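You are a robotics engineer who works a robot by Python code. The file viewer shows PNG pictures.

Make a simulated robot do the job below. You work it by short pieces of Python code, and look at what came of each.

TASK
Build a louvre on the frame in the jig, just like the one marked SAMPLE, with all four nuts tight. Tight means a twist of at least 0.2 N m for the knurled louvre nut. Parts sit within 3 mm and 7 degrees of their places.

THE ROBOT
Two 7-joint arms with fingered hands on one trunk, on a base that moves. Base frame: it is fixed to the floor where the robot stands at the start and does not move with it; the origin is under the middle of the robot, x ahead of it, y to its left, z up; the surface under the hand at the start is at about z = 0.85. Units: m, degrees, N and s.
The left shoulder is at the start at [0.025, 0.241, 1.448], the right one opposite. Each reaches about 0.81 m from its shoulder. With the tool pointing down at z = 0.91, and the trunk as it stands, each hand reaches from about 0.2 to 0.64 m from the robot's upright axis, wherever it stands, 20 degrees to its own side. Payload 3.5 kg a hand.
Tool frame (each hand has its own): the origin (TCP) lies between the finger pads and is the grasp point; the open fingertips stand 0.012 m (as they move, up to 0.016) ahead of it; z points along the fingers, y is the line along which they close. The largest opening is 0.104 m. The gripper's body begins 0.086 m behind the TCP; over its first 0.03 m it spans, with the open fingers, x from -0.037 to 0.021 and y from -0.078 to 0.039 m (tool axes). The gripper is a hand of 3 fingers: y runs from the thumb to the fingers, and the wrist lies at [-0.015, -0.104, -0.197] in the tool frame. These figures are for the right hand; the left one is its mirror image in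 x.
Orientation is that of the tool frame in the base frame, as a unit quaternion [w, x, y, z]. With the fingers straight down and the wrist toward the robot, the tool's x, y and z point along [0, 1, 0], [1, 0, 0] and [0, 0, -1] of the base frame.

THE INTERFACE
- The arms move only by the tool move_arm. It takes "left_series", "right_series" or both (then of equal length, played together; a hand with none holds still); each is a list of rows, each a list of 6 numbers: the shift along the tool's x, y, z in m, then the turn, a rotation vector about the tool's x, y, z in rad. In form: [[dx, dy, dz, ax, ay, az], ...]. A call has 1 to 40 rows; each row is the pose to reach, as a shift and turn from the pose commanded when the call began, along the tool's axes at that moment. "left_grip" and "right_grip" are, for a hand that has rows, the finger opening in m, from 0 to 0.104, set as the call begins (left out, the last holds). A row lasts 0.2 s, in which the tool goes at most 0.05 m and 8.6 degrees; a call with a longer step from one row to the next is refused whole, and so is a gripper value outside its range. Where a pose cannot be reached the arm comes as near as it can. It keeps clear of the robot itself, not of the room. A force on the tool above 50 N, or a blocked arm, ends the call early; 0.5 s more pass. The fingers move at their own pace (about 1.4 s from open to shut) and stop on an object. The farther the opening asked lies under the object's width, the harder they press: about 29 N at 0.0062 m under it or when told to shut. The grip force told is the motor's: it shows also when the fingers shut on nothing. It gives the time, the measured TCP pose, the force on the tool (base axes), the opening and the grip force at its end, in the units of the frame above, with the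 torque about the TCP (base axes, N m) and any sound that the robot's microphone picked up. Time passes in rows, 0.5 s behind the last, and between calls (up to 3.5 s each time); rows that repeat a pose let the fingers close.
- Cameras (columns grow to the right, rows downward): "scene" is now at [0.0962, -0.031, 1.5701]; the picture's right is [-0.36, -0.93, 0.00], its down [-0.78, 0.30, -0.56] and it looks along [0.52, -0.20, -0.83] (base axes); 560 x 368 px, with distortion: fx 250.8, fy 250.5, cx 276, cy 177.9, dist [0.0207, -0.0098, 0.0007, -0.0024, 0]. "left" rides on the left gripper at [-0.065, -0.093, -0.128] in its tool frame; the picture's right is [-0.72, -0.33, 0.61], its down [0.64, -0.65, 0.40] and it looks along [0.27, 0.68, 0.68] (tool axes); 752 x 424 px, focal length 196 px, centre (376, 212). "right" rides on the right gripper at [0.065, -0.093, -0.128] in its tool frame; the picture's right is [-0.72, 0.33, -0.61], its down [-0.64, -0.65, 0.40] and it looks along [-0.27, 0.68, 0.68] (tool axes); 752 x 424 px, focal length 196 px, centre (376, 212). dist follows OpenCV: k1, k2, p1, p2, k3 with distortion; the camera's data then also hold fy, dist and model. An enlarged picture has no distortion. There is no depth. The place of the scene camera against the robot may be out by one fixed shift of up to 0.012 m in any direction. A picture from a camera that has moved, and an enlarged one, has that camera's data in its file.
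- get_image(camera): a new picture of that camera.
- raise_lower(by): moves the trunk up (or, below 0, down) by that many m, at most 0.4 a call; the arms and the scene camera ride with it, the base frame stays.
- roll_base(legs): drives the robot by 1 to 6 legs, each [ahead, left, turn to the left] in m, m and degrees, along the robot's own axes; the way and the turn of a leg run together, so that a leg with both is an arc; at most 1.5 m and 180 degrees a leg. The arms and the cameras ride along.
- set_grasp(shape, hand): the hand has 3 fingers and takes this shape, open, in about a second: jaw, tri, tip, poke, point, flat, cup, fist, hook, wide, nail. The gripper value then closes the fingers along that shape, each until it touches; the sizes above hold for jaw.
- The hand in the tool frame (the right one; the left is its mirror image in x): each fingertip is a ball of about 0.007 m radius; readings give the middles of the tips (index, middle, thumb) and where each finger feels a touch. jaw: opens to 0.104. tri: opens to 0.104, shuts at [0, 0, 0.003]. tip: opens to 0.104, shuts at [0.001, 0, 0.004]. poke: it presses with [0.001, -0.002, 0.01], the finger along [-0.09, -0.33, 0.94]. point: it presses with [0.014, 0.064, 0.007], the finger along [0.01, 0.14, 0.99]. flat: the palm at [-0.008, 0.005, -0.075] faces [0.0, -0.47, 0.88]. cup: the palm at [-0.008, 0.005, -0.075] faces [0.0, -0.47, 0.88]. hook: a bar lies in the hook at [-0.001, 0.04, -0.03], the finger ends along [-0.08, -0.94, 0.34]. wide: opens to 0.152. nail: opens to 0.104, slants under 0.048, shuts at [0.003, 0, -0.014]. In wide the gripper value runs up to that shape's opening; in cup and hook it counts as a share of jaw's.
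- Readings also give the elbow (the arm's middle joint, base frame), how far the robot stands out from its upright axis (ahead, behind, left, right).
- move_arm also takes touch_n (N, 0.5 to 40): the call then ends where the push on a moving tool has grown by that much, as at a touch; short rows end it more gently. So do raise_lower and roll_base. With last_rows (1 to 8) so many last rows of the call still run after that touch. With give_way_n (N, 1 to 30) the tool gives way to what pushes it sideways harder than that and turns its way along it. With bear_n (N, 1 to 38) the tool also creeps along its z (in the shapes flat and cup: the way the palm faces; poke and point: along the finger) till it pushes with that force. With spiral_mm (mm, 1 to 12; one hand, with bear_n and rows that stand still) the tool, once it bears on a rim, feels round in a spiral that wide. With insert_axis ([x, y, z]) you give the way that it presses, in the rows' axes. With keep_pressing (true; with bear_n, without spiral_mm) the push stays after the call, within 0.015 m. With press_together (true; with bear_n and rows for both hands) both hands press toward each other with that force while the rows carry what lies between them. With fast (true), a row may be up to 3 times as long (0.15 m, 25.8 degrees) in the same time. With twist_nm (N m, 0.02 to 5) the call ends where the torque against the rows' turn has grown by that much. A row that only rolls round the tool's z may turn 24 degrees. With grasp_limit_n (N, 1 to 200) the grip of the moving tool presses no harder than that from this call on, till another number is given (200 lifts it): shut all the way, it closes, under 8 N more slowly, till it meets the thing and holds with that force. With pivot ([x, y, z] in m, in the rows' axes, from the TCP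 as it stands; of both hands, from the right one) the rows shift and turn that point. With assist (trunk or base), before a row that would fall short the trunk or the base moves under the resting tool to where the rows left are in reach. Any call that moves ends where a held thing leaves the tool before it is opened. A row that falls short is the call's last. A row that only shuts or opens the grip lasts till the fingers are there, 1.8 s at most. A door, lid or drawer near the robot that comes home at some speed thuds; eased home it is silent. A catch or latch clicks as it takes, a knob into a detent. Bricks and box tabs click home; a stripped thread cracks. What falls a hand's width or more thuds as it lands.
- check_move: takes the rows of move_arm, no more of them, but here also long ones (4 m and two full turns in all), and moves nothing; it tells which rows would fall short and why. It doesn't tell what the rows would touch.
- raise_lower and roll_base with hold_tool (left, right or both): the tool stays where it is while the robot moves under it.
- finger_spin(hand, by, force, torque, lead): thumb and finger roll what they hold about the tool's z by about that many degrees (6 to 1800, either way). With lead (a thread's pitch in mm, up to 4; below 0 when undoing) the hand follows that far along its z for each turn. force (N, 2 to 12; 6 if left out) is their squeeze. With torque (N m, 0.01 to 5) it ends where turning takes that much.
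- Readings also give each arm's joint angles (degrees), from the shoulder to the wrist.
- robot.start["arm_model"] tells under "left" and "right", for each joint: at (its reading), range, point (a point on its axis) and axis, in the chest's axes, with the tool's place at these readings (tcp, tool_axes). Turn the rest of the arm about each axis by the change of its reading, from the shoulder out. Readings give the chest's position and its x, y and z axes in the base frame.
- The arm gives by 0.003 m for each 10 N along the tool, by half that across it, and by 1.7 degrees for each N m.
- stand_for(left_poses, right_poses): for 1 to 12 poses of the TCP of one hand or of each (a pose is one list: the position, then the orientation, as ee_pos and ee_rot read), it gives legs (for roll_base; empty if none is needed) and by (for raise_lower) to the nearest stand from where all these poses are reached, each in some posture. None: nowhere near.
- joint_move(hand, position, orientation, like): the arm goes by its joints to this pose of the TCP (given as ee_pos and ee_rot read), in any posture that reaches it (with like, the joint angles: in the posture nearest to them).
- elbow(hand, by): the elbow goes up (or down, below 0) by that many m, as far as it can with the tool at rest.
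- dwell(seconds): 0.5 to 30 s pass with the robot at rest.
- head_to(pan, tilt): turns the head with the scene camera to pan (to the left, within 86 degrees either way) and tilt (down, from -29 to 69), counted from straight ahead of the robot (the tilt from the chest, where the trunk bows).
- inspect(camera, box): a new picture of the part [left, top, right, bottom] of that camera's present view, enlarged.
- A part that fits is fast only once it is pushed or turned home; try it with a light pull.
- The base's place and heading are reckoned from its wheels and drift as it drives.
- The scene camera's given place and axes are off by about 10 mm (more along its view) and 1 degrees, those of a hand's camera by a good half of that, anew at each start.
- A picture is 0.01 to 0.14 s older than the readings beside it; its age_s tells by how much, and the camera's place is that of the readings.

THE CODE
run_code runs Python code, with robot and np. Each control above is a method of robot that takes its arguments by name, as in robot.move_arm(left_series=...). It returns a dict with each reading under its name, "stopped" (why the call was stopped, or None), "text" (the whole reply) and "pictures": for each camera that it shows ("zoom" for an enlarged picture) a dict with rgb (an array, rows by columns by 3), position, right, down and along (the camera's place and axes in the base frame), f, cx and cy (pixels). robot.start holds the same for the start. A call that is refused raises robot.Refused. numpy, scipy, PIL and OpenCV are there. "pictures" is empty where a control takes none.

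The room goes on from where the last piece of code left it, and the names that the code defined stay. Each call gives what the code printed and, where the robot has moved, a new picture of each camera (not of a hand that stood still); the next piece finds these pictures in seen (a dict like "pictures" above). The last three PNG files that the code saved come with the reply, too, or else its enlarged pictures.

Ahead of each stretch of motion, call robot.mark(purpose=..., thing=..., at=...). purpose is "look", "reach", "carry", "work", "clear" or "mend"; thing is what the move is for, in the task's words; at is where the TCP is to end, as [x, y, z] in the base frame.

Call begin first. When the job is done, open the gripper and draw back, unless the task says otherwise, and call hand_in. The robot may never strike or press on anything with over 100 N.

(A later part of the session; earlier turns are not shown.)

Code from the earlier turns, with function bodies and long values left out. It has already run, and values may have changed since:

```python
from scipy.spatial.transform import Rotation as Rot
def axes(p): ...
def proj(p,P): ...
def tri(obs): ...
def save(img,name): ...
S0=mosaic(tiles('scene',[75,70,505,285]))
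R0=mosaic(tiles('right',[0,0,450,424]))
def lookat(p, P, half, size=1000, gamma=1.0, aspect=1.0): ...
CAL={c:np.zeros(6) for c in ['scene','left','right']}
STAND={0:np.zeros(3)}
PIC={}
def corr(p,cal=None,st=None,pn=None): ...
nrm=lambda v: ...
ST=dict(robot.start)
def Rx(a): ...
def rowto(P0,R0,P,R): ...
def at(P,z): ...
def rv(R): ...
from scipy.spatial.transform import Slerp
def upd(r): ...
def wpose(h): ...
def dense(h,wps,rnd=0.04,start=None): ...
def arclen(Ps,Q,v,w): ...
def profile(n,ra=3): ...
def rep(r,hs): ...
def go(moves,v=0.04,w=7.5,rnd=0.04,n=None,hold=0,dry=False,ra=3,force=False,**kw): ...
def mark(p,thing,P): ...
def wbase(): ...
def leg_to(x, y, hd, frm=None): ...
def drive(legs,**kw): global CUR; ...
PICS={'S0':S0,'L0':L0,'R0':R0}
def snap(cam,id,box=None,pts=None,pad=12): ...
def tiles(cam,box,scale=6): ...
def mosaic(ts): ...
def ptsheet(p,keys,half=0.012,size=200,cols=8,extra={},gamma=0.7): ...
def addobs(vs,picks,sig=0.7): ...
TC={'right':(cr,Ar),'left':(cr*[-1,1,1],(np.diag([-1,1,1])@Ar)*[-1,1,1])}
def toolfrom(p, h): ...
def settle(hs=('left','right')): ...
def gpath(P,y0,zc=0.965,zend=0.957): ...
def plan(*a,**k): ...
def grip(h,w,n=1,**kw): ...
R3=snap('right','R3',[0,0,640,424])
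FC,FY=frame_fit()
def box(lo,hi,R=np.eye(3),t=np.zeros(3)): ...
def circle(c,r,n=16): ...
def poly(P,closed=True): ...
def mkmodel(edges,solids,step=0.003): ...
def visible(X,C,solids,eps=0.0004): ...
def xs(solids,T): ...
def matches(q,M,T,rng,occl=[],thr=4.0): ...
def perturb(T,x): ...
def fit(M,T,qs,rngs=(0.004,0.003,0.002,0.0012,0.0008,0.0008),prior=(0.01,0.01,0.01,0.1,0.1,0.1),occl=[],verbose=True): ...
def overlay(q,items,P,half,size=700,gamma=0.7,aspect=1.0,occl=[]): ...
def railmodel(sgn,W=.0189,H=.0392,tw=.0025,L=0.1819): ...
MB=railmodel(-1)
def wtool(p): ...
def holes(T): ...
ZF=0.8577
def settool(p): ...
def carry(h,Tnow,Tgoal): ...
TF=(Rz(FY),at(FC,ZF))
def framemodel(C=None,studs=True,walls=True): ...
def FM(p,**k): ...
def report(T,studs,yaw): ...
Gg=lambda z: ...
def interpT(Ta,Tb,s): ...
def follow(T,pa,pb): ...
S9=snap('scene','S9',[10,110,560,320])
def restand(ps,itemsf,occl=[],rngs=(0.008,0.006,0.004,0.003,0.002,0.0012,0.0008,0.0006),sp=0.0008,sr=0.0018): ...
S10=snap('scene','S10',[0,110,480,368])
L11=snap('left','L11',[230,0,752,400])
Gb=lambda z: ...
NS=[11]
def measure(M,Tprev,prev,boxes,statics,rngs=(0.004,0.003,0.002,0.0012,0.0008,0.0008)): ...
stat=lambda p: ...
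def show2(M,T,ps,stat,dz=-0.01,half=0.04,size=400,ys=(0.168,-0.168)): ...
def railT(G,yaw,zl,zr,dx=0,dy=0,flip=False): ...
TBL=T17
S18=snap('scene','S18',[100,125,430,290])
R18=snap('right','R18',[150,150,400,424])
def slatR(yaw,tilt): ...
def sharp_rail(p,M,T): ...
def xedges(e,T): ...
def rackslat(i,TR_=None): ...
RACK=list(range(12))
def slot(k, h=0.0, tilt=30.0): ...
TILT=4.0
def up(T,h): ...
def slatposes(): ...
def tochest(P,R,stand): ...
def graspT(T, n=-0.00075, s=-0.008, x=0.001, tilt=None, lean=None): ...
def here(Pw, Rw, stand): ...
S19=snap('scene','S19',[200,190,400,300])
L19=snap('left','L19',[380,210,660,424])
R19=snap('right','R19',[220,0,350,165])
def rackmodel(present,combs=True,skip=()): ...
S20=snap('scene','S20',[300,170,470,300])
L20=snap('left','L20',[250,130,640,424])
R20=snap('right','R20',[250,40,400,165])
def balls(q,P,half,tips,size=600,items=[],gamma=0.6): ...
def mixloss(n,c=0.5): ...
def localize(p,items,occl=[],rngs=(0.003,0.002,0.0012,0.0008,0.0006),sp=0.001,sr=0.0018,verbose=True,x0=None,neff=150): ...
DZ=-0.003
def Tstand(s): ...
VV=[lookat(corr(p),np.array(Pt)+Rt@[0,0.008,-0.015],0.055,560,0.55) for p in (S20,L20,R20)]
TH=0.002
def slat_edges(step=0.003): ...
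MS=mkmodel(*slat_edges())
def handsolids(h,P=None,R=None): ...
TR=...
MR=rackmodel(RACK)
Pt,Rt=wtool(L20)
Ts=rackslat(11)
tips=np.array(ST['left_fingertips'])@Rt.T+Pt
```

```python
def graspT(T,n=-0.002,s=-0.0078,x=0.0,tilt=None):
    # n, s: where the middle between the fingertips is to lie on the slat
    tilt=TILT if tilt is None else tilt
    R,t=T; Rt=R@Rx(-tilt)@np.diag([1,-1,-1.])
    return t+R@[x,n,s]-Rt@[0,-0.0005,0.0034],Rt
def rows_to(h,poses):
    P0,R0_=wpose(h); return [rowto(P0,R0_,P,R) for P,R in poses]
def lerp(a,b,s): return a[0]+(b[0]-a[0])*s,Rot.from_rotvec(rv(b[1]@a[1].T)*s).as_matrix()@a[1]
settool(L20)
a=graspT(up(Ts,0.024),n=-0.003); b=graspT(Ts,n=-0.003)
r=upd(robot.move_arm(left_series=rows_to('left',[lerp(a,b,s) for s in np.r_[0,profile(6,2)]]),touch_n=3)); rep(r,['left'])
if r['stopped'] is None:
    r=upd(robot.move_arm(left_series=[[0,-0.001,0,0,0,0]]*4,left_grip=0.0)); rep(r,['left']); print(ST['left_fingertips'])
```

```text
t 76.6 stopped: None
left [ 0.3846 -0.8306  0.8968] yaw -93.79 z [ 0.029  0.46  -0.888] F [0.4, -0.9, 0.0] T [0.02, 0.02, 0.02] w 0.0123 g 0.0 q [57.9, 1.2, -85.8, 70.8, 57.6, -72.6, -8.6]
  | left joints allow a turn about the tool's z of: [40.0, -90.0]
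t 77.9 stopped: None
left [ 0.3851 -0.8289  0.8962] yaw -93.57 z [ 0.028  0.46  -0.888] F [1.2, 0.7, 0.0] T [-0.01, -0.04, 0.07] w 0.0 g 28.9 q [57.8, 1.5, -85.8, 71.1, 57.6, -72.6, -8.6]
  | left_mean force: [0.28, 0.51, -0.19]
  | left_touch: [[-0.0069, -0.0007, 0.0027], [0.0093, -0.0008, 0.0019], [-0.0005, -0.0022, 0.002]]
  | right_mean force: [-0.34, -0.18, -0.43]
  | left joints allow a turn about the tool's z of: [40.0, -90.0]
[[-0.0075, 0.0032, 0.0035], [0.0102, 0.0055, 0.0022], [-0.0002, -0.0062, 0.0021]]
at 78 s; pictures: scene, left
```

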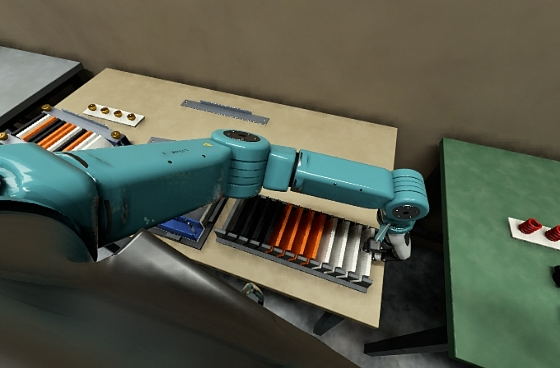

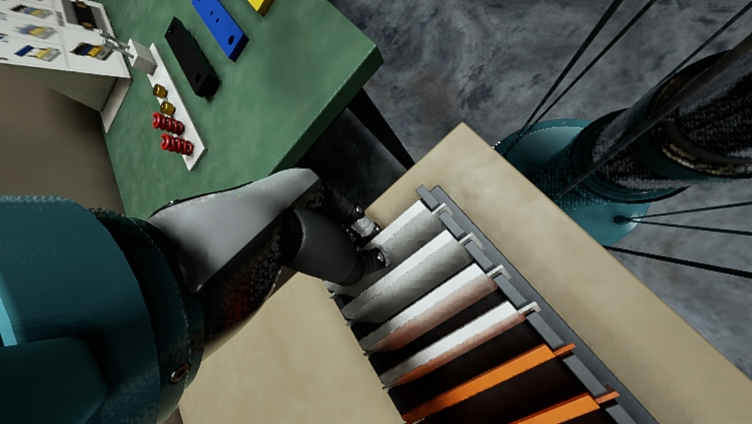

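```python
L21=snap('left','L21',[300,170,600,400]); localize(L21,[(rackmodel(RACK,skip=(11,)),TR)],handsolids('left'))
T21=fit(MS,Ts,[corr(L21)],rngs=(0.002,0.0012,0.0008,0.0006),prior=(0.001,0.001,0.001,0.03,0.01,0.01),occl=handsolids('left')+xs(rackmodel(RACK[:-1])['solids'],TR))
def inhand(p,T):
    Pt,Rt=wtool(p); return Rt.T@T[0],Rt.T@(T[1]-Pt)
def showH(H): print('in hand t',(H[1]*1000).round(2),'rot',Rot.from_matrix(H[0]@np.diag([1,-1,-1.])).as_euler('xyz',degrees=True).round(2))
H=inhand(L21,T21); showH(H)
def toolfor(T,H): R=T[0]@H[0].T; return T[1]-R@H[1],R
settool(L21); RACK.remove(11)
def outpath(Ts,k,H,hh):
    ex=(Ts[0],Ts[1]+TR[0]@Rx(30.5)@[0,0,0.046]); Tk=slot(k,0.078)
    mid=(Ts[0],at(ex[1]+TR[0]@[0,-0.004,0],0.976))
    return [toolfor(ex,H),toolfor(mid,H),toolfor((Tk[0],at(Tk[1],0.976)),H),toolfor(slot(k,hh),H)]
mark('carry','white slat',toolfor(slot(0),H)[0])
wp=outpath(Ts,0,H,0.052)
ser,pl=plan({'left':wp},v=0.04,rnd=0.025,ra=6); print(len(ser['left_series'])); print(pl['left'][0][:9])
r=go({'left':wp},v=0.04,rnd=0.025,ra=6,hold=1); print(ST['left_fingertips'],ST['left_elbow'])
```

```text
L21 loc n 1076 inl 0.82 [ 1.27  1.66 -1.21] [ 0.017 -0.074  0.048]
fit n [178] inl 0.97 d [ 0.78 -0.65 -0.95] [-0.39  0.2   0.16] sd [0.03 0.14 0.59] [0.15 0.12 0.08]
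in hand t [ 0.55 -0.26 -6.23] rot [ 3.54 -0.26 -0.13]
27
[[ 0.3856 -0.8314  0.9012]
 [ 0.3851 -0.8368  0.9108]
 [ 0.3843 -0.8447  0.9252]
 [ 0.3836 -0.8521  0.9458]
 [ 0.384  -0.846   0.9695]
 [ 0.386  -0.8131  0.9704]
 [ 0.3884 -0.7747  0.9704]
 [ 0.3908 -0.7364  0.9704]
 [ 0.3932 -0.698   0.9704]]
t 83.8 stopped: None
left [ 0.4236 -0.1345  0.9491] yaw -93.49 z [ 0.029  0.449 -0.893] F [-0.2, 0.2, -0.6] T [0.0, 0.0, 0.02] w 0.0 g 29.5 q [44.3, 90.8, -80.1, 73.3, 115.5, -56.2, -107.6]
  | left_touch: [[-0.0066, -0.0005, 0.0025], [0.0088, -0.0006, 0.0022], [0.0009, -0.0019, 0.002]]
  | left joints allow a turn about the tool's z of: [110.0, -50.0]
[[-0.0067, 0.0036, 0.0031], [0.0086, 0.0045, 0.002], [-0.0002, -0.0062, 0.0021]] [0.2207, -0.1889, 1.3346]
at 84 s; pictures: scene, left, 1352_zoom.png, 1353_zoom.png, 1354_zoom.png
```

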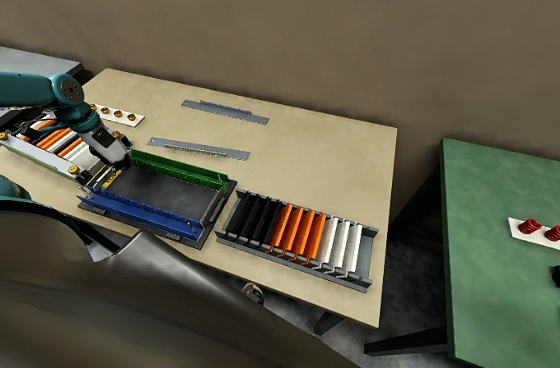

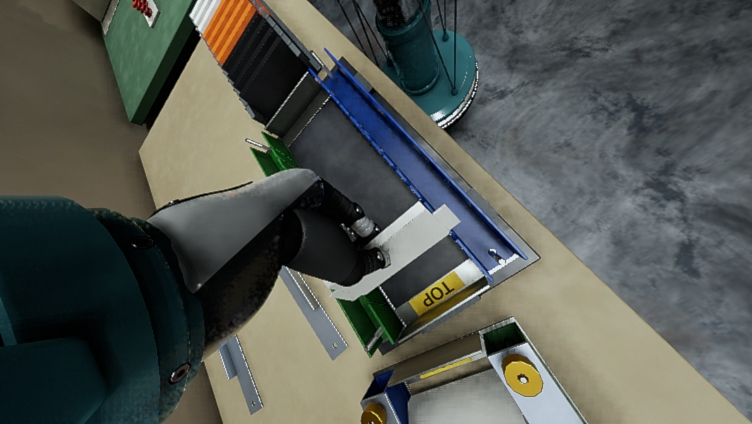

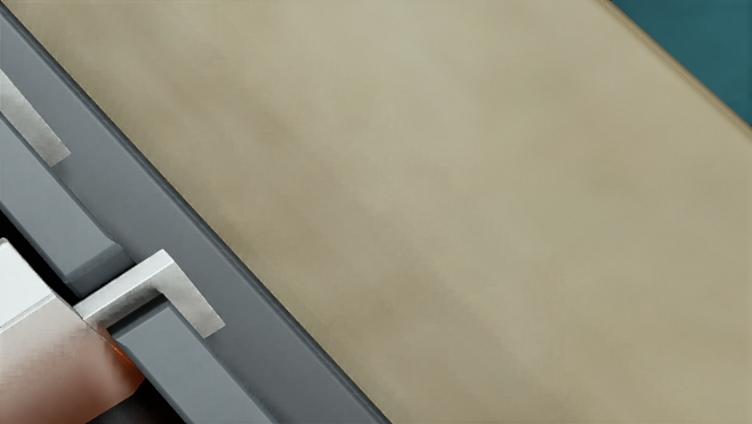

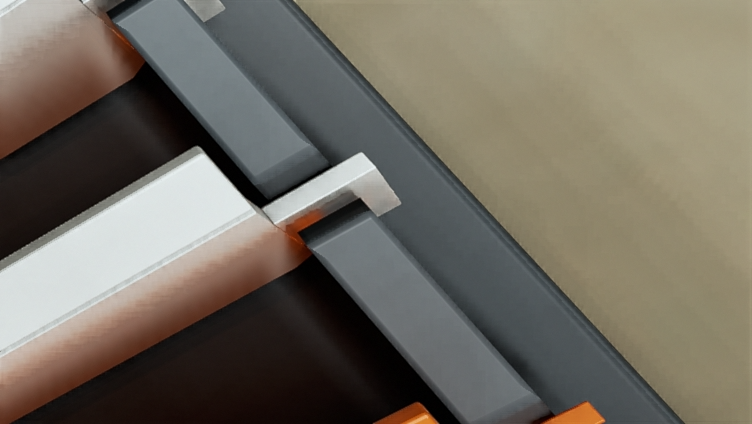

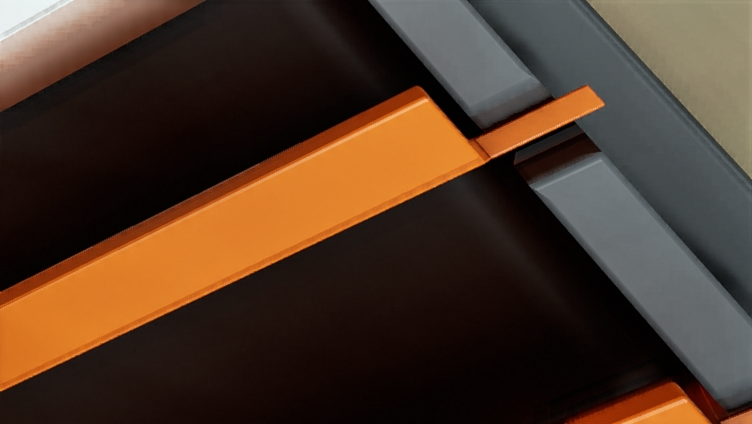

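```python
def railmodel2(sgn,W=.0189,H=.0392,tw=.0025,L=0.1819):
    w=W-tw; e=[]; U_=[(-W,0),(-W,H),(-w,H),(-w,tw),(w,tw),(w,H),(W,H),(W,0)]; so=[box([-W,-L,0],[-w,L,H]),box([-W,-L,0],[W,L,tw]),box([w,-L,0],[W,L,0.008])]
    for y in (-L,L): e+=[(a,b,0.0015) for a,b in poly([(x,y,z) for x,z in U_])]
    for x,z in [(-W,0),(-W,H),(-w,H),(W,0)]: e.append(((x,-L,z),(x,L,z),0.008))
    t30=np.tan(np.radians(30)); hw=0.0018; zk=H-0.003
    prev=-L
    for k in range(12):
        ub=-0.148+0.025*k; uk=ub+(zk-0.008)*t30
        A=[(ub-hw,.008),(uk-hw,zk),(uk-hw-0.0003,H)]; B=[(ub+hw,.008),(uk+hw,zk),(uk+hw+0.0038,H)]
        for x in (w,W):
            for S in (A,B): e+=[((x,sgn*S[0][0],S[0][1]),(x,sgn*S[1][0],S[1][1]),0.004),((x,sgn*S[1][0],S[1][1]),(x,sgn*S[2][0],S[2][1]),0.002)]
            e.append(((x,sgn*prev,H),(x,sgn*A[2][0],H),0.005))
        for P_ in (A[2],B[2],B[1],A[1]): e.append(((w,sgn*P_[0],P_[1]),(W,sgn*P_[0],P_[1]),0.0012))
        # tooth on the far side of this slot, as a slanted box
        Rt_=Rx(-30*sgn); c=np.array([(w+W)/2,sgn*(ub+0.0125+0.014*t30),0.022])
        so.append((Rt_,c,np.array([tw/2,0.0092,0.0165])))
        so.append(box([w,min(sgn*prev,sgn*A[2][0]),H-0.005],[W,max(sgn*prev,sgn*A[2][0]),H]))
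        prev=B[2][0]
    for x in (w,W): e.append(((x,sgn*prev,H),(x,sgn*L,H),0.005))
    so+=[box([w,min(sgn*prev,sgn*L),0],[W,max(sgn*prev,sgn*L),H]),box([w,min(-sgn*L,-sgn*0.15),0],[W,max(-sgn*L,-sgn*0.15),H])]
    return mkmodel(e,so)
MG2=railmodel2(1); MB2=railmodel2(-1)
old=[corr(PICS[k]) for k in ('S17','R17','L17','S18','R18','S10','R10')]
pr=(0.002,0.002,0.001,0.002,0.005,0.005)
TG=fit(MG2,Gg(ZF),old,rngs=(0.0015,0.001,0.0007,0.0006),prior=pr,occl=xs(MB['solids'],TBL)); report(TG,['bFL','bFR'],FY+180)
TBL=fit(MB2,Gb(ZF),old[:5],rngs=(0.0015,0.001,0.0007,0.0006),prior=pr); report(TBL,['bNL','bNR'],FY)
S22=snap('scene','S22',[70,130,240,250]); L22=snap('left','L22',[240,40,545,360])
T22=follow(T21,L21,L22)
stat=lambda p:[(FM(p),TF),(MG2,TG),(MB2,TBL)]
for p in (S22,L22): localize(p,stat(p),handsolids('left')+xs(MS['solids'],T22))
T22=fit(MS,T22,[corr(L22)],rngs=(0.004,0.003,0.002,0.0012,0.0008,0.0006),prior=(0.001,0.001,0.001,0.1,0.05,0.1),occl=handsolids('left')); showH(inhand(L22,T22))
def tabs(T,k):
    Tk=slot(k); out=[Tk[0].T@(T[0]@[g*0.062,-TH/2,-0.0463]+T[1]-Tk[1])-[g*0.062,-TH/2,-0.0463] for g in (-1,1)]
    print('tab near',(out[0]*1000).round(2),'far',(out[1]*1000).round(2),'rot',Rot.from_matrix(Tk[0].T@T[0]).as_euler('xyz',degrees=True).round(2)); return out
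tabs(T22,0)
def showslat(T,ps,extra=[],size=500,half=0.028):
    save(np.vstack([np.hstack([overlay(corr(p),[(MS,T)]+stat(p)+extra,T[1]+T[0]@[g*0.06,0,-0.04],half*(1.3 if p['cam']=='scene' else 1),size,occl=handsolids('left')) for g in (-1,1)]) for p in ps]),'b.png')
showslat(T22,[L22,S22],size=700)
```

```text
fit n [844, 865, 678, 844, 580, 786, 780] inl 0.71 d [-0.23  0.27  0.71] [-0.    0.46  0.2 ] sd [0.01 0.01 0.02] [0.01 0.03 0.  ]
holes - studs (mm) [array([-0.76,  0.36,  0.71]), array([0.42, 0.14, 0.69])] angles [ 0.03 -0.46  0.2 ]
fit n [655, 646, 673, 662, 442] inl 0.70 d [0.05 0.05 0.69] [-0.07 -0.2   0.07] sd [0.01 0.01 0.02] [0.01 0.02 0.  ]
holes - studs (mm) [array([-0.09,  0.08,  0.49]), array([0.31, 0.07, 0.82])] angles [-0.06 -0.21  0.07]
S22 loc n 2126 inl 0.57 [-0.23  1.06 -0.11] [0.047 0.042 0.108]
L22 loc n 1377 inl 0.78 [ 0.14  0.41 -1.13] [ 0.024  0.022 -0.036]
fit n [256] inl 0.86 d [ 0.61  0.48 -1.25] [-0.01  1.52 -0.9 ] sd [0.02 0.04 0.14] [0.06 0.05 0.03]
in hand t [ 1.1  -0.3  -6.12] rot [ 3.4  -1.2   1.31]
tab near [-4.85  1.75 55.1 ] far [-4.9  -1.07 53.06] rot [ 0.21  0.94 -1.3 ]
at 84 s; pictures: b.png
```

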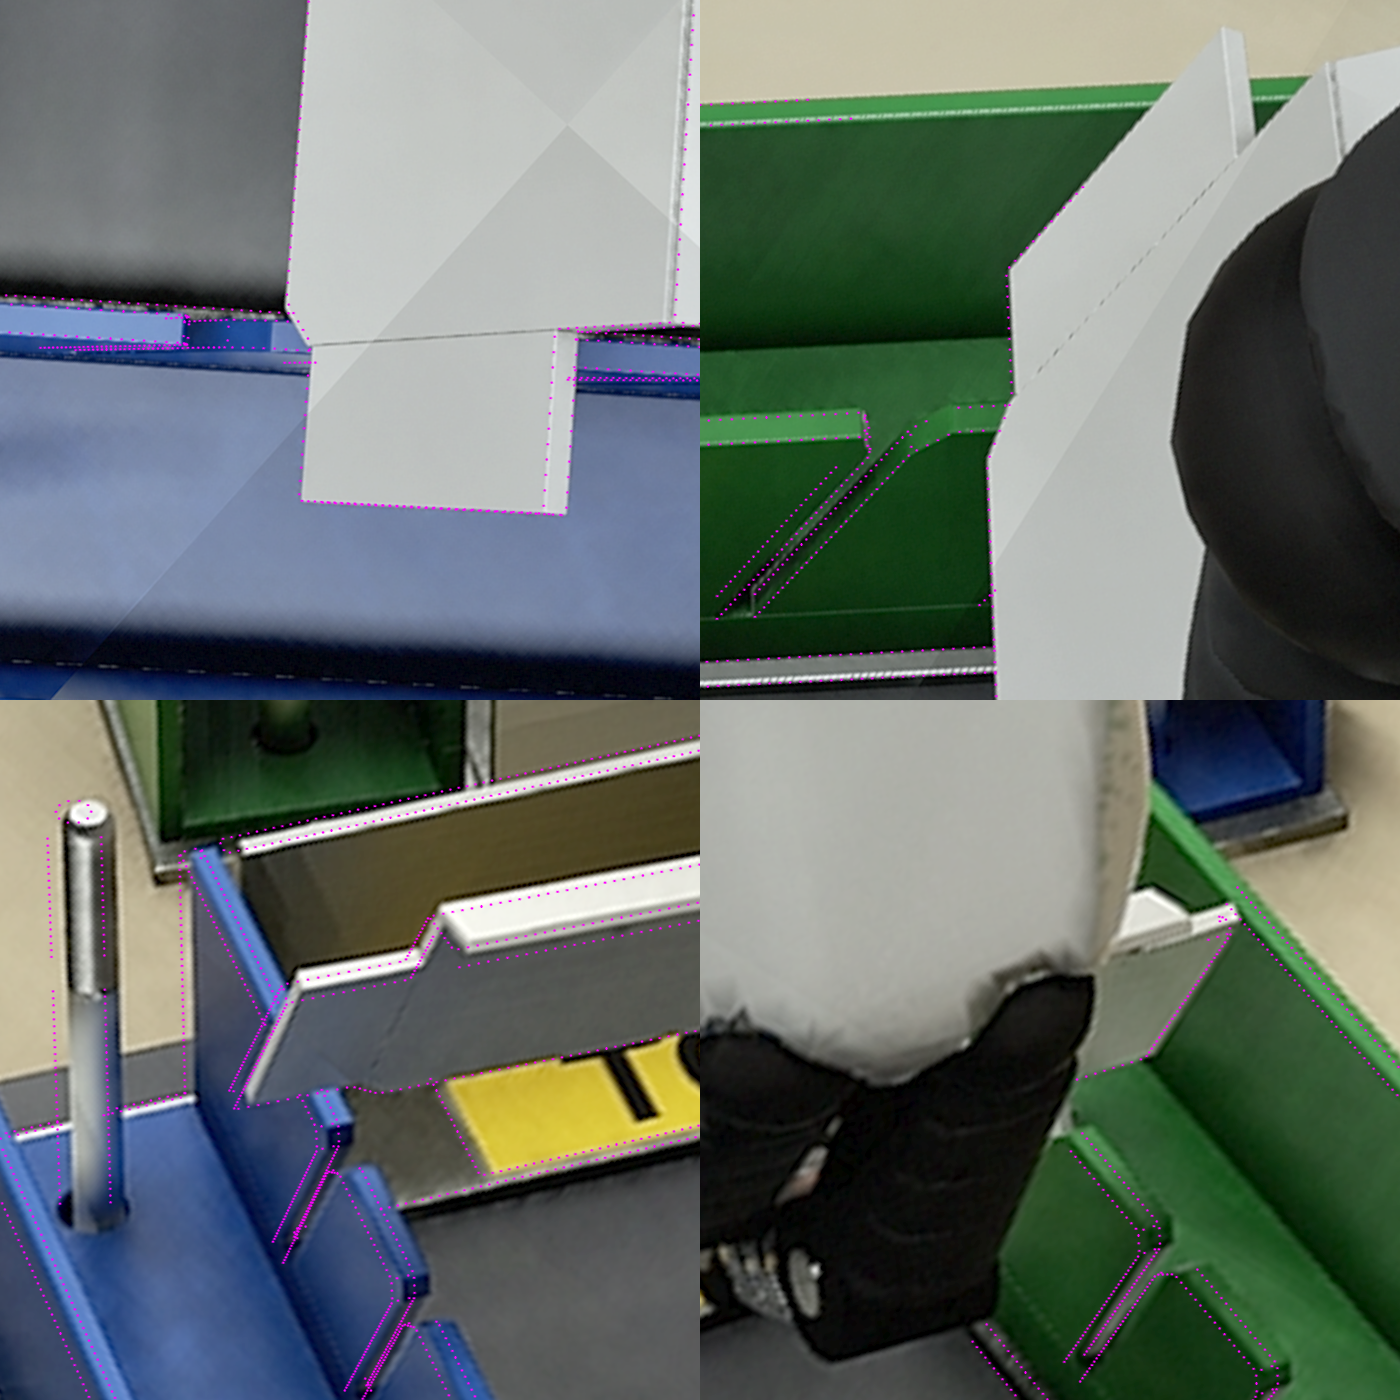

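```python
def pn_like(p,qprev):
    q0=corr(p,pn=np.zeros(6)); Rs,ts=Tstand(STAND[p['stand']])
    return np.r_[Rs.T@(qprev['position']-q0['position']),Rs.T@rv(axes(qprev).T@axes(q0))]
S22=snap('scene','S22',[70,130,390,300]); MR=rackmodel(RACK)
occ=handsolids('left',*wtool(L22))+xs(MS['solids'],T22)
localize(S22,stat(S22)+[(MR,TR)],occ,rngs=(0.006,0.005,0.004,0.003,0.002,0.0012,0.0008),sp=0.003,sr=0.004,x0=pn_like(S22,corr(S20)))
localize(S22,stat(S22)+[(MR,TR)],occ,rngs=(0.0015,0.0012,0.0008),sp=0.003,sr=0.004,x0=PIC['S22'])
T22=fit(MS,T22,[corr(L22),corr(S22)],rngs=(0.002,0.0012,0.0008,0.0006),prior=(0.002,0.002,0.002,0.1,0.05,0.1),occl=handsolids('left',*wtool(L22))); showH(inhand(L22,T22)); tabs(T22,0)
showslat(T22,[S22],size=700)
```

```text
S22 loc n 5476 inl 0.89 [-2.77  1.13  0.4 ] [0.061 0.021 0.039]
S22 loc n 5472 inl 0.89 [-3.22  1.25  0.26] [ 0.052 -0.02   0.037]
fit n [252, 255] inl 0.82 d [-0.04  0.22  0.96] [-0.47 -0.03  0.01] sd [0.03 0.03 0.05] [0.05 0.04 0.03]
in hand t [ 1.05 -0.93 -6.88] rot [ 2.94 -1.14  1.29]
tab near [-4.87  2.02 55.77] far [-4.91 -0.74 53.86] rot [-0.25  0.89 -1.27]
at 84 s; pictures: b.png
```

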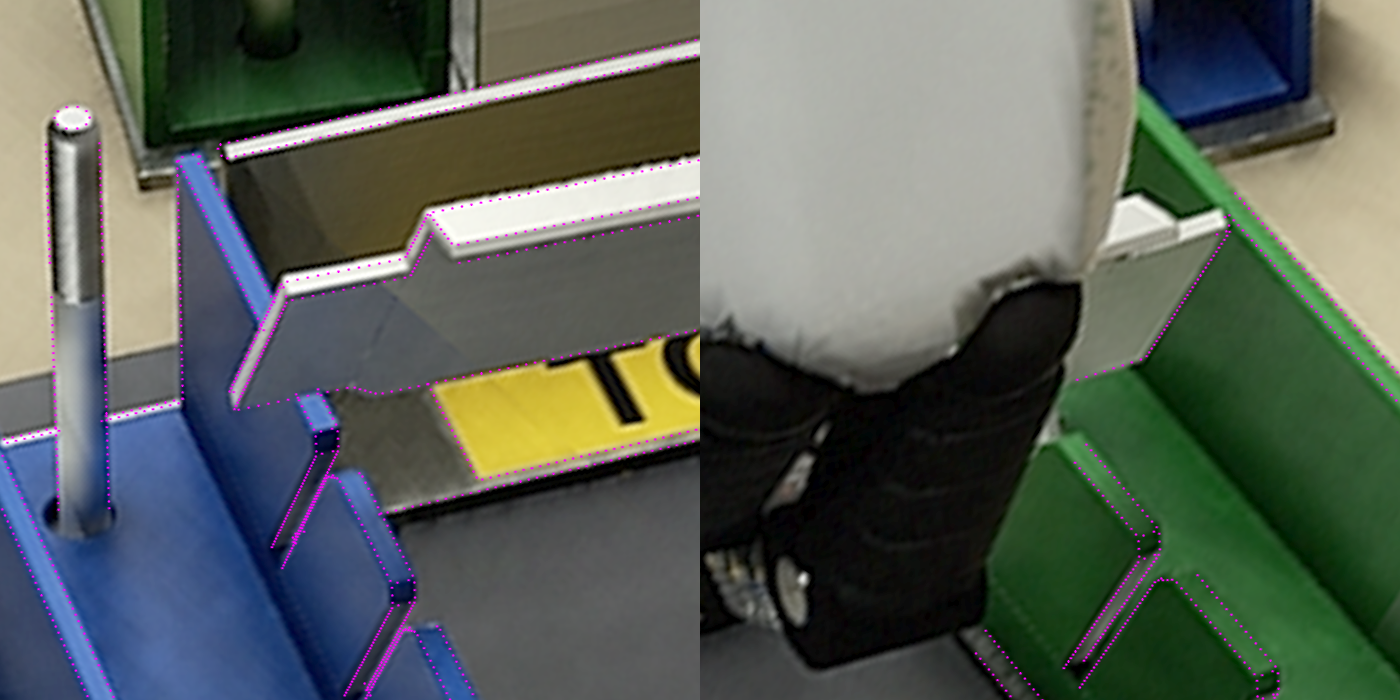

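```python
def score(q,M,T,occl=[],tol=0.00025):
    ix,m,n,ppm=matches(q,M,T,0.0008,occl)
    if len(ix)==0: return 0.
    R,t=T; r=((proj(q,M['X'][ix]@R.T+t)-m)*n).sum(1)/np.maximum(ppm*tol,0.6)
    return float(np.exp(-r*r/2).sum())
def fitslat(T,qs,occl,M=None,ds=(-0.003,-0.002,-0.001,0,0.001,0.002,0.003),verbose=True):
    M=M or MS
    T=fit(M,T,qs[:1],rngs=(0.004,0.003,0.002,0.0012,0.0008),prior=(0.001,0.001,0.001,0.1,0.05,0.1),occl=occl,verbose=False)
    d=nrm(T[1]-qs[0]['position']); out=[]
    for a in ds:
        Ta=fit(M,(T[0],T[1]+d*a),qs,rngs=(0.0009,0.0007,0.0006),prior=(0.001,0.001,0.001,0.05,0.05,0.05),occl=occl,verbose=False)
        sc=[score(q,M,Ta,occl) for q in qs]; out.append((sum(sc),Ta,sc,(Ta[1]-T[1])@d))
    if verbose: print('starts',[(round(o[3]*1000,1),[int(s) for s in o[2]]) for o in out])
    return max(out,key=lambda o:o[0])[1]
T22=fitslat(T22,[corr(L22),corr(S22)],handsolids('left',*wtool(L22))); showH(inhand(L22,T22)); tabs(T22,0)
showslat(T22,[L22,S22],size=600)
```

```text
starts [(np.float64(-2.1), [162, 118]), (np.float64(-1.4), [221, 156]), (np.float64(-1.0), [227, 186]), (np.float64(-0.8), [228, 178]), (np.float64(-0.4), [231, 168]), (np.float64(0.2), [231, 118]), (np.float64(0.7), [229, 94])]
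in hand t [ 1.05 -0.95 -6.9 ] rot [ 2.94 -1.13  1.28]
tab near [-4.86  2.03 55.78] far [-4.91 -0.71 53.88] rot [-0.25  0.88 -1.26]
at 84 s; pictures: b.png
```

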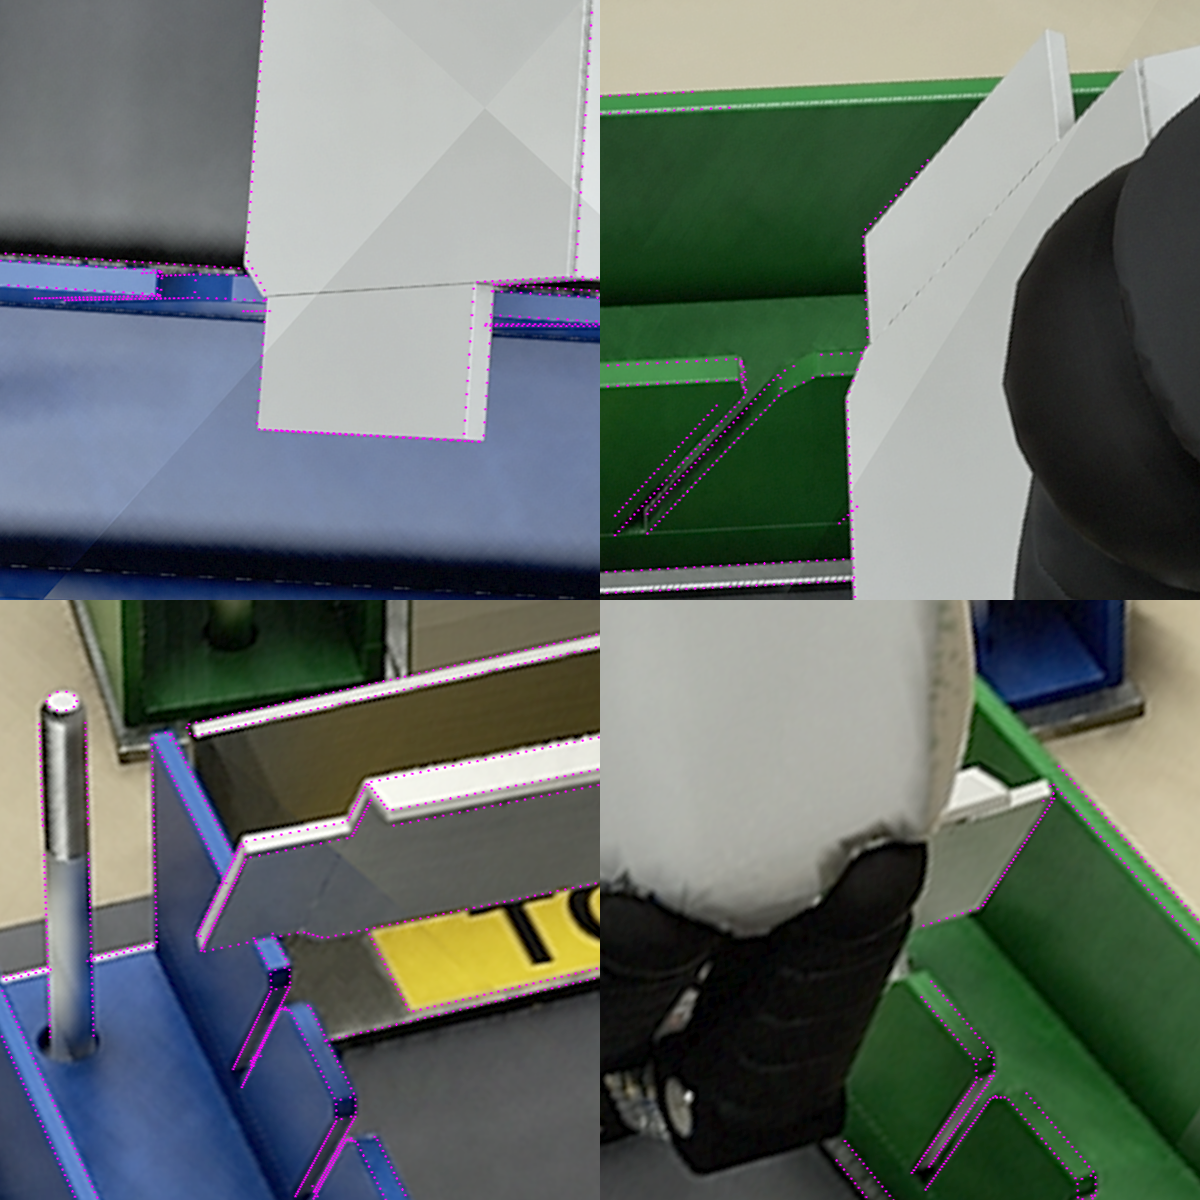

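```python
def insert_rows(T,k,hend,tilt=30.3,hstart=0.044):
    h0=(slot(k)[0].T@(T[1]-slot(k)[1]))[2]; Ta=slot(k,hstart,tilt)
    n1=3 if np.linalg.norm(Ta[1]-T[1])>0.008 else 2
    poses=[carry('left',T,interpT(T,Ta,s)) for s in np.linspace(0,1,n1+1)[1:]]
    hs=np.linspace(hstart,hend,int(np.ceil((hstart-hend)/0.0045))+1)[1:]
    poses+=[carry('left',T,slot(k,h,tilt)) for h in hs]
    return rows_to('left',poses)
settool(L22)
r=upd(robot.move_arm(left_series=insert_rows(T22,0,0.002),touch_n=5)); rep(r,['left'])
L23=snap('left','L23',[240,100,545,360]); S23=snap('scene','S23',[70,130,240,250])
T23=follow(T22,L22,L23); occ=handsolids('left')+xs(MS['solids'],T23)
localize(L23,stat(L23),occ); localize(S23,stat(S23),occ,x0=pn_like(S23,corr(S22)))
T23=fitslat(T23,[corr(L23),corr(S23)],handsolids('left',*wtool(L23))+xs(MG2['solids'],TG)+xs(MB2['solids'],TBL)); showH(inhand(L23,T23)); tabs(T23,0)
showslat(T23,[L23,S23],size=500)
```

```text
t 86.9 stopped: None
left [ 0.4311 -0.1094  0.9021] yaw -93.06 z [ 0.051  0.456 -0.889] F [0.2, 0.2, -1.1] T [0.0, -0.01, 0.0] w 0.0 g 28.6 q [40.2, 82.7, -81.4, 58.3, 122.9, -53.1, -118.3]
  | left_touch: [[-0.0051, 0.0005, 0.0026], [0.0092, -0.0002, 0.0026], [-0.0004, -0.002, 0.0023]]
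  | left joints allow a turn about the tool's z of: [100.0, -100.0]
L23 loc n 906 inl 0.71 [-0.44  1.73 -0.87] [ 0.06   0.029 -0.012]
S23 loc n 2088 inl 0.90 [-3.06  1.5   0.15] [ 0.035 -0.03   0.051]
starts [(np.float64(-2.8), [150, 106]), (np.float64(-1.5), [215, 137]), (np.float64(-1.1), [219, 137]), (np.float64(-1.0), [220, 137]), (np.float64(-0.3), [223, 114]), (np.float64(0.9), [221, 72]), (np.float64(2.2), [207, 104])]
in hand t [ 1.04 -1.08 -7.14] rot [ 2.72 -0.75  0.71]
tab near [ 1.78 -0.22  1.43] far [1.77 1.05 2.5 ] rot [-0.01 -0.49  0.59]
at 87 s; pictures: scene, left, b.png
```

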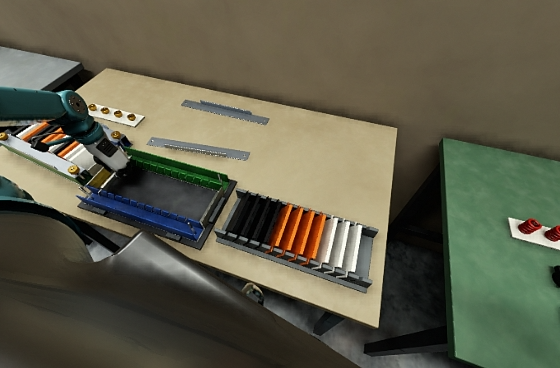

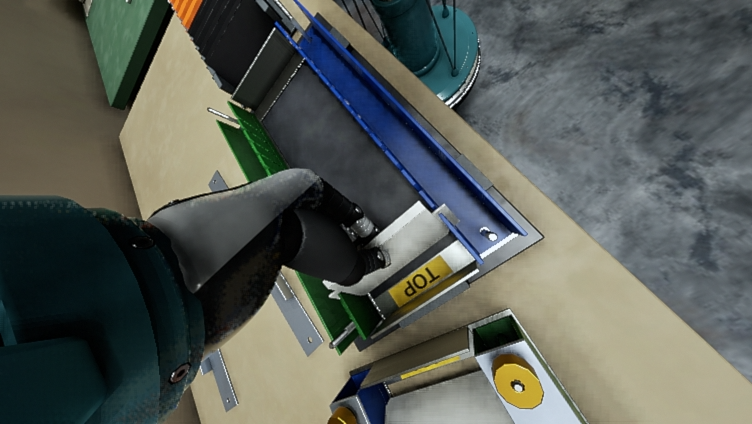

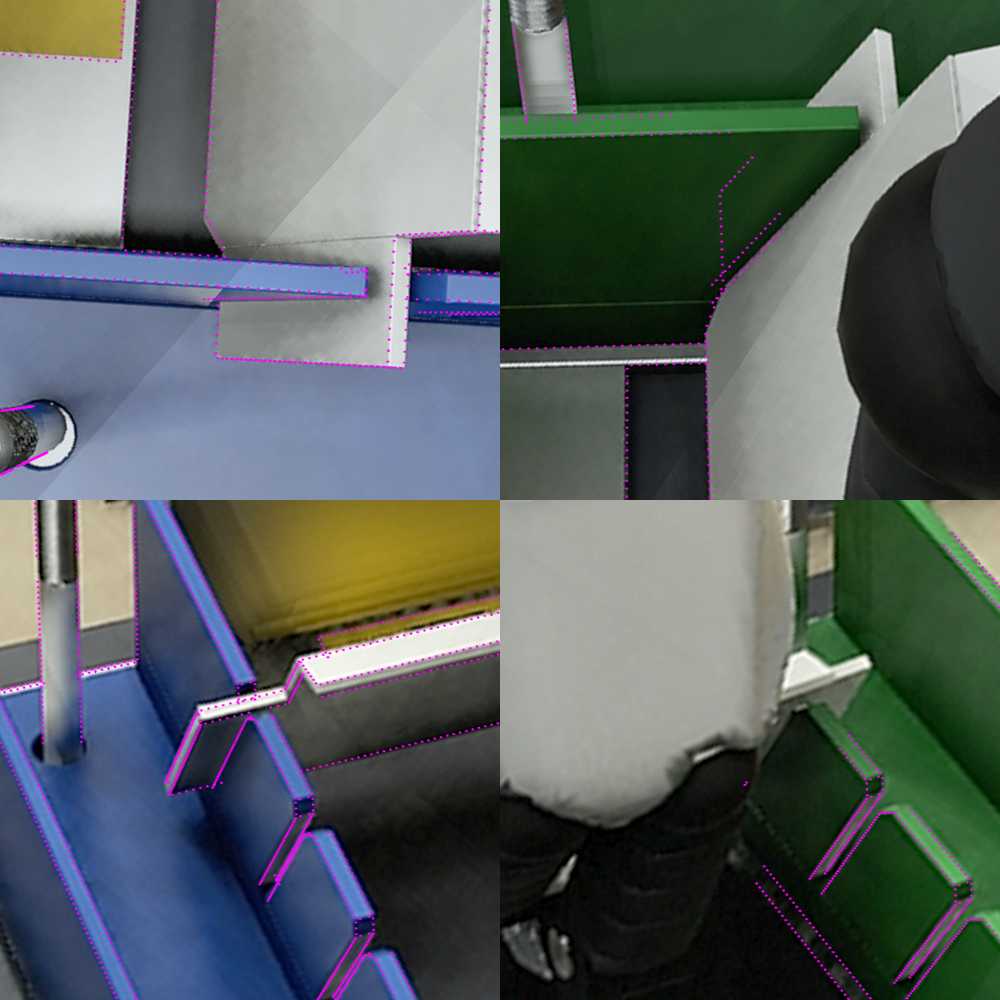

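```python
CMD={'left':wtool(L23)}; ERR={}; LOG=[]
def cmdrows(h,poses):
    Pc,Rc=CMD[h]; return [rowto(Pc,Rc,P,R) for P,R in poses]
def run(h,poses,check=True,**kw):
    # poses are commanded poses (world)
    rows=cmdrows(h,poses)
    if check:
        t=robot.check_move(**{h+'_series':rows})['text']
        if 'fall short' in t: raise RuntimeError(t)
    r=upd(robot.move_arm(**{h+'_series':rows},**kw))
    if r['stopped'] is None: CMD[h]=poses[-1]
    else: CMD[h]=None
    rep(r,[h]); return r
def path(start,wps,v=0.04,w=7.5,rnd=0.025,ra=4):
    Ps,Q=dense(None,wps,rnd,start); L=arclen(Ps,Q,v,w); n=1
    while np.diff(np.r_[0,profile(n,ra)]).max()*L[-1]>1: n+=1
    s=profile(n,ra)*L[-1]; s[-1]=L[-1]; P=np.array([np.interp(s,L,Ps[:,j]) for j in range(3)]).T
    return list(zip(P,Slerp(L,Q)(s).as_matrix()))
def note_err(label,p):
    h=p['cam']; Pt,Rt=wtool(p)
    if CMD[h] is None: CMD[h]=(Pt,Rt); print('command reset'); return
    e=(Pt-CMD[h][0],rv(Rt@CMD[h][1].T)); ERR[label]=e; LOG.append((label,Pt,e)); print('err',label,(e[0]*1000).round(2),np.degrees(e[1]).round(2))
def comp(pose_,label,default=None):
    e=ERR.get(label,default)
    if e is None: return pose_
    return pose_[0]-e[0],Rot.from_rotvec(-e[1]).as_matrix()@pose_[1]
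SLOT={}
def stat(p): return [(FM(p),TF),(MG2,TG),(MB2,TBL)]+[(MS,T) for T in SLOT.values()]
def release_and_go(k,i,dn=-0.002,op=0.013):
    Pc,Rc=CMD['left']; Rk=slot(k)[0]; a=(Pc+Rk[:,1]*dn,Rc)
    pre=comp(graspT(up(rackslat(i),0.027),n=-0.003),'pre',(np.array([0.003,0,0]),np.zeros(3)))
    s_=rackslat(i)[0][:,2]
    b=(a[0]+Rk[:,2]*0.03,Rc); c=(pre[0]+s_*0.028,pre[1])
    zt=max(b[0][2],c[0][2])+0.004
    poses=[lerp((Pc,Rc),a,0.5),a,a]+path(a,[b,(at(b[0]+Rk[:,2]*0.02,zt),Rc),(at(c[0]+[0,0.015,0],zt),c[1]),c,pre],v=0.042,rnd=0.018,ra=5)+[pre]
    mark('reach',COL[i]+' slat',graspT(rackslat(i))[0])
    return run('left',poses,left_grip=op)
COL=['black']*4+['orange']*4+['white']*4
def newid(c): NS[0]+=1; return c+str(NS[0]+20)
def look_pre(i):
    global MR
    Ts=rackslat(i); MR=rackmodel(RACK)
    p=snap('left',newid('L'),pts=[Ts[1]+TR[0]@[x,y,z] for x in (-0.075,0.075) for y in (-0.04,0.06) for z in (-0.02,0)],pad=4)
    localize(p,[(MR,TR)],handsolids('left'),rngs=(0.004,0.003,0.002,0.0012,0.0008,0.0006)); note_err('pre',p)
    Pt,Rt=wtool(p); tips=np.array(ST['left_fingertips'])@Rt.T+Pt; print('tips in slat',((tips-Ts[1])@Ts[0]*1000).round(1).tolist())
    return p,overlay(corr(p),[(MR,TR)],Ts[1]+Ts[0]@[0,0,-0.01],0.085,600,occl=handsolids('left'))
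def check_slot(k,T0=None):
    global SQ
    p=snap('scene',newid('S'),[70,135,240,250]); Tk=T0 or slot(k,0,31.5); SLOT.pop(k,None)
    localize(p,stat(p),xs(MS['solids'],Tk),x0=pn_like(p,SQ),rngs=(0.003,0.002,0.0012,0.0008)); SQ=corr(p)
    occ=sum([xs(M['solids'],T) for M,T in stat(p)],[])
    T=fit(MS,Tk,[SQ],rngs=(0.003,0.002,0.0012,0.0008),prior=(0.001,0.0003,0.0005,0.005,0.003,0.003),occl=occ); tabs(T,k); SLOT[k]=T
    return overlay(SQ,[(MS,T)],Tk[1]+Tk[0]@[0,0,-0.015],0.085,600,occl=occ)
SQ=corr(S23)
r=release_and_go(0,10)
LP,im=look_pre(10); im2=check_slot(0); save(np.hstack([im,im2]),'b.png')
```

```text
t 93.5 stopped: None
left [ 0.3836 -0.8165  0.9217] yaw -93.43 z [ 0.025  0.46  -0.888] F [-0.4, -0.4, 0.0] T [-0.02, 0.02, 0.0] w 0.012 g 0.0 q [59.4, 5.4, -84.5, 79.2, 58.3, -76.3, -5.4]
  | left joints allow a turn about the tool's z of: [50.0, -110.0]
L38 loc n 852 inl 0.87 [ 1.25 -0.35  0.28] [-0.041 -0.028 -0.022]
err pre [ 1.05 -1.67  3.23] [-0.05  0.04  0.2 ]
tips in slat [[-7.8, -17.8, 23.1], [8.5, -16.4, 23.5], [-2.2, 11.7, 22.3]]
S39 loc n 1229 inl 0.70 [-3.35  1.78  0.99] [ 0.029 -0.013 -0.004]
fit n [103] inl 0.72 d [0.12 0.06 1.48] [-2.06  0.06 -0.07] sd [0.16 0.31 0.42] [0.22 0.17 0.17]
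tab near [ 0.19 -0.84  1.18] far [ 0.19 -0.9   1.37] rot [-0.56 -0.09 -0.02]
at 94 s; pictures: scene, left, b.png
```

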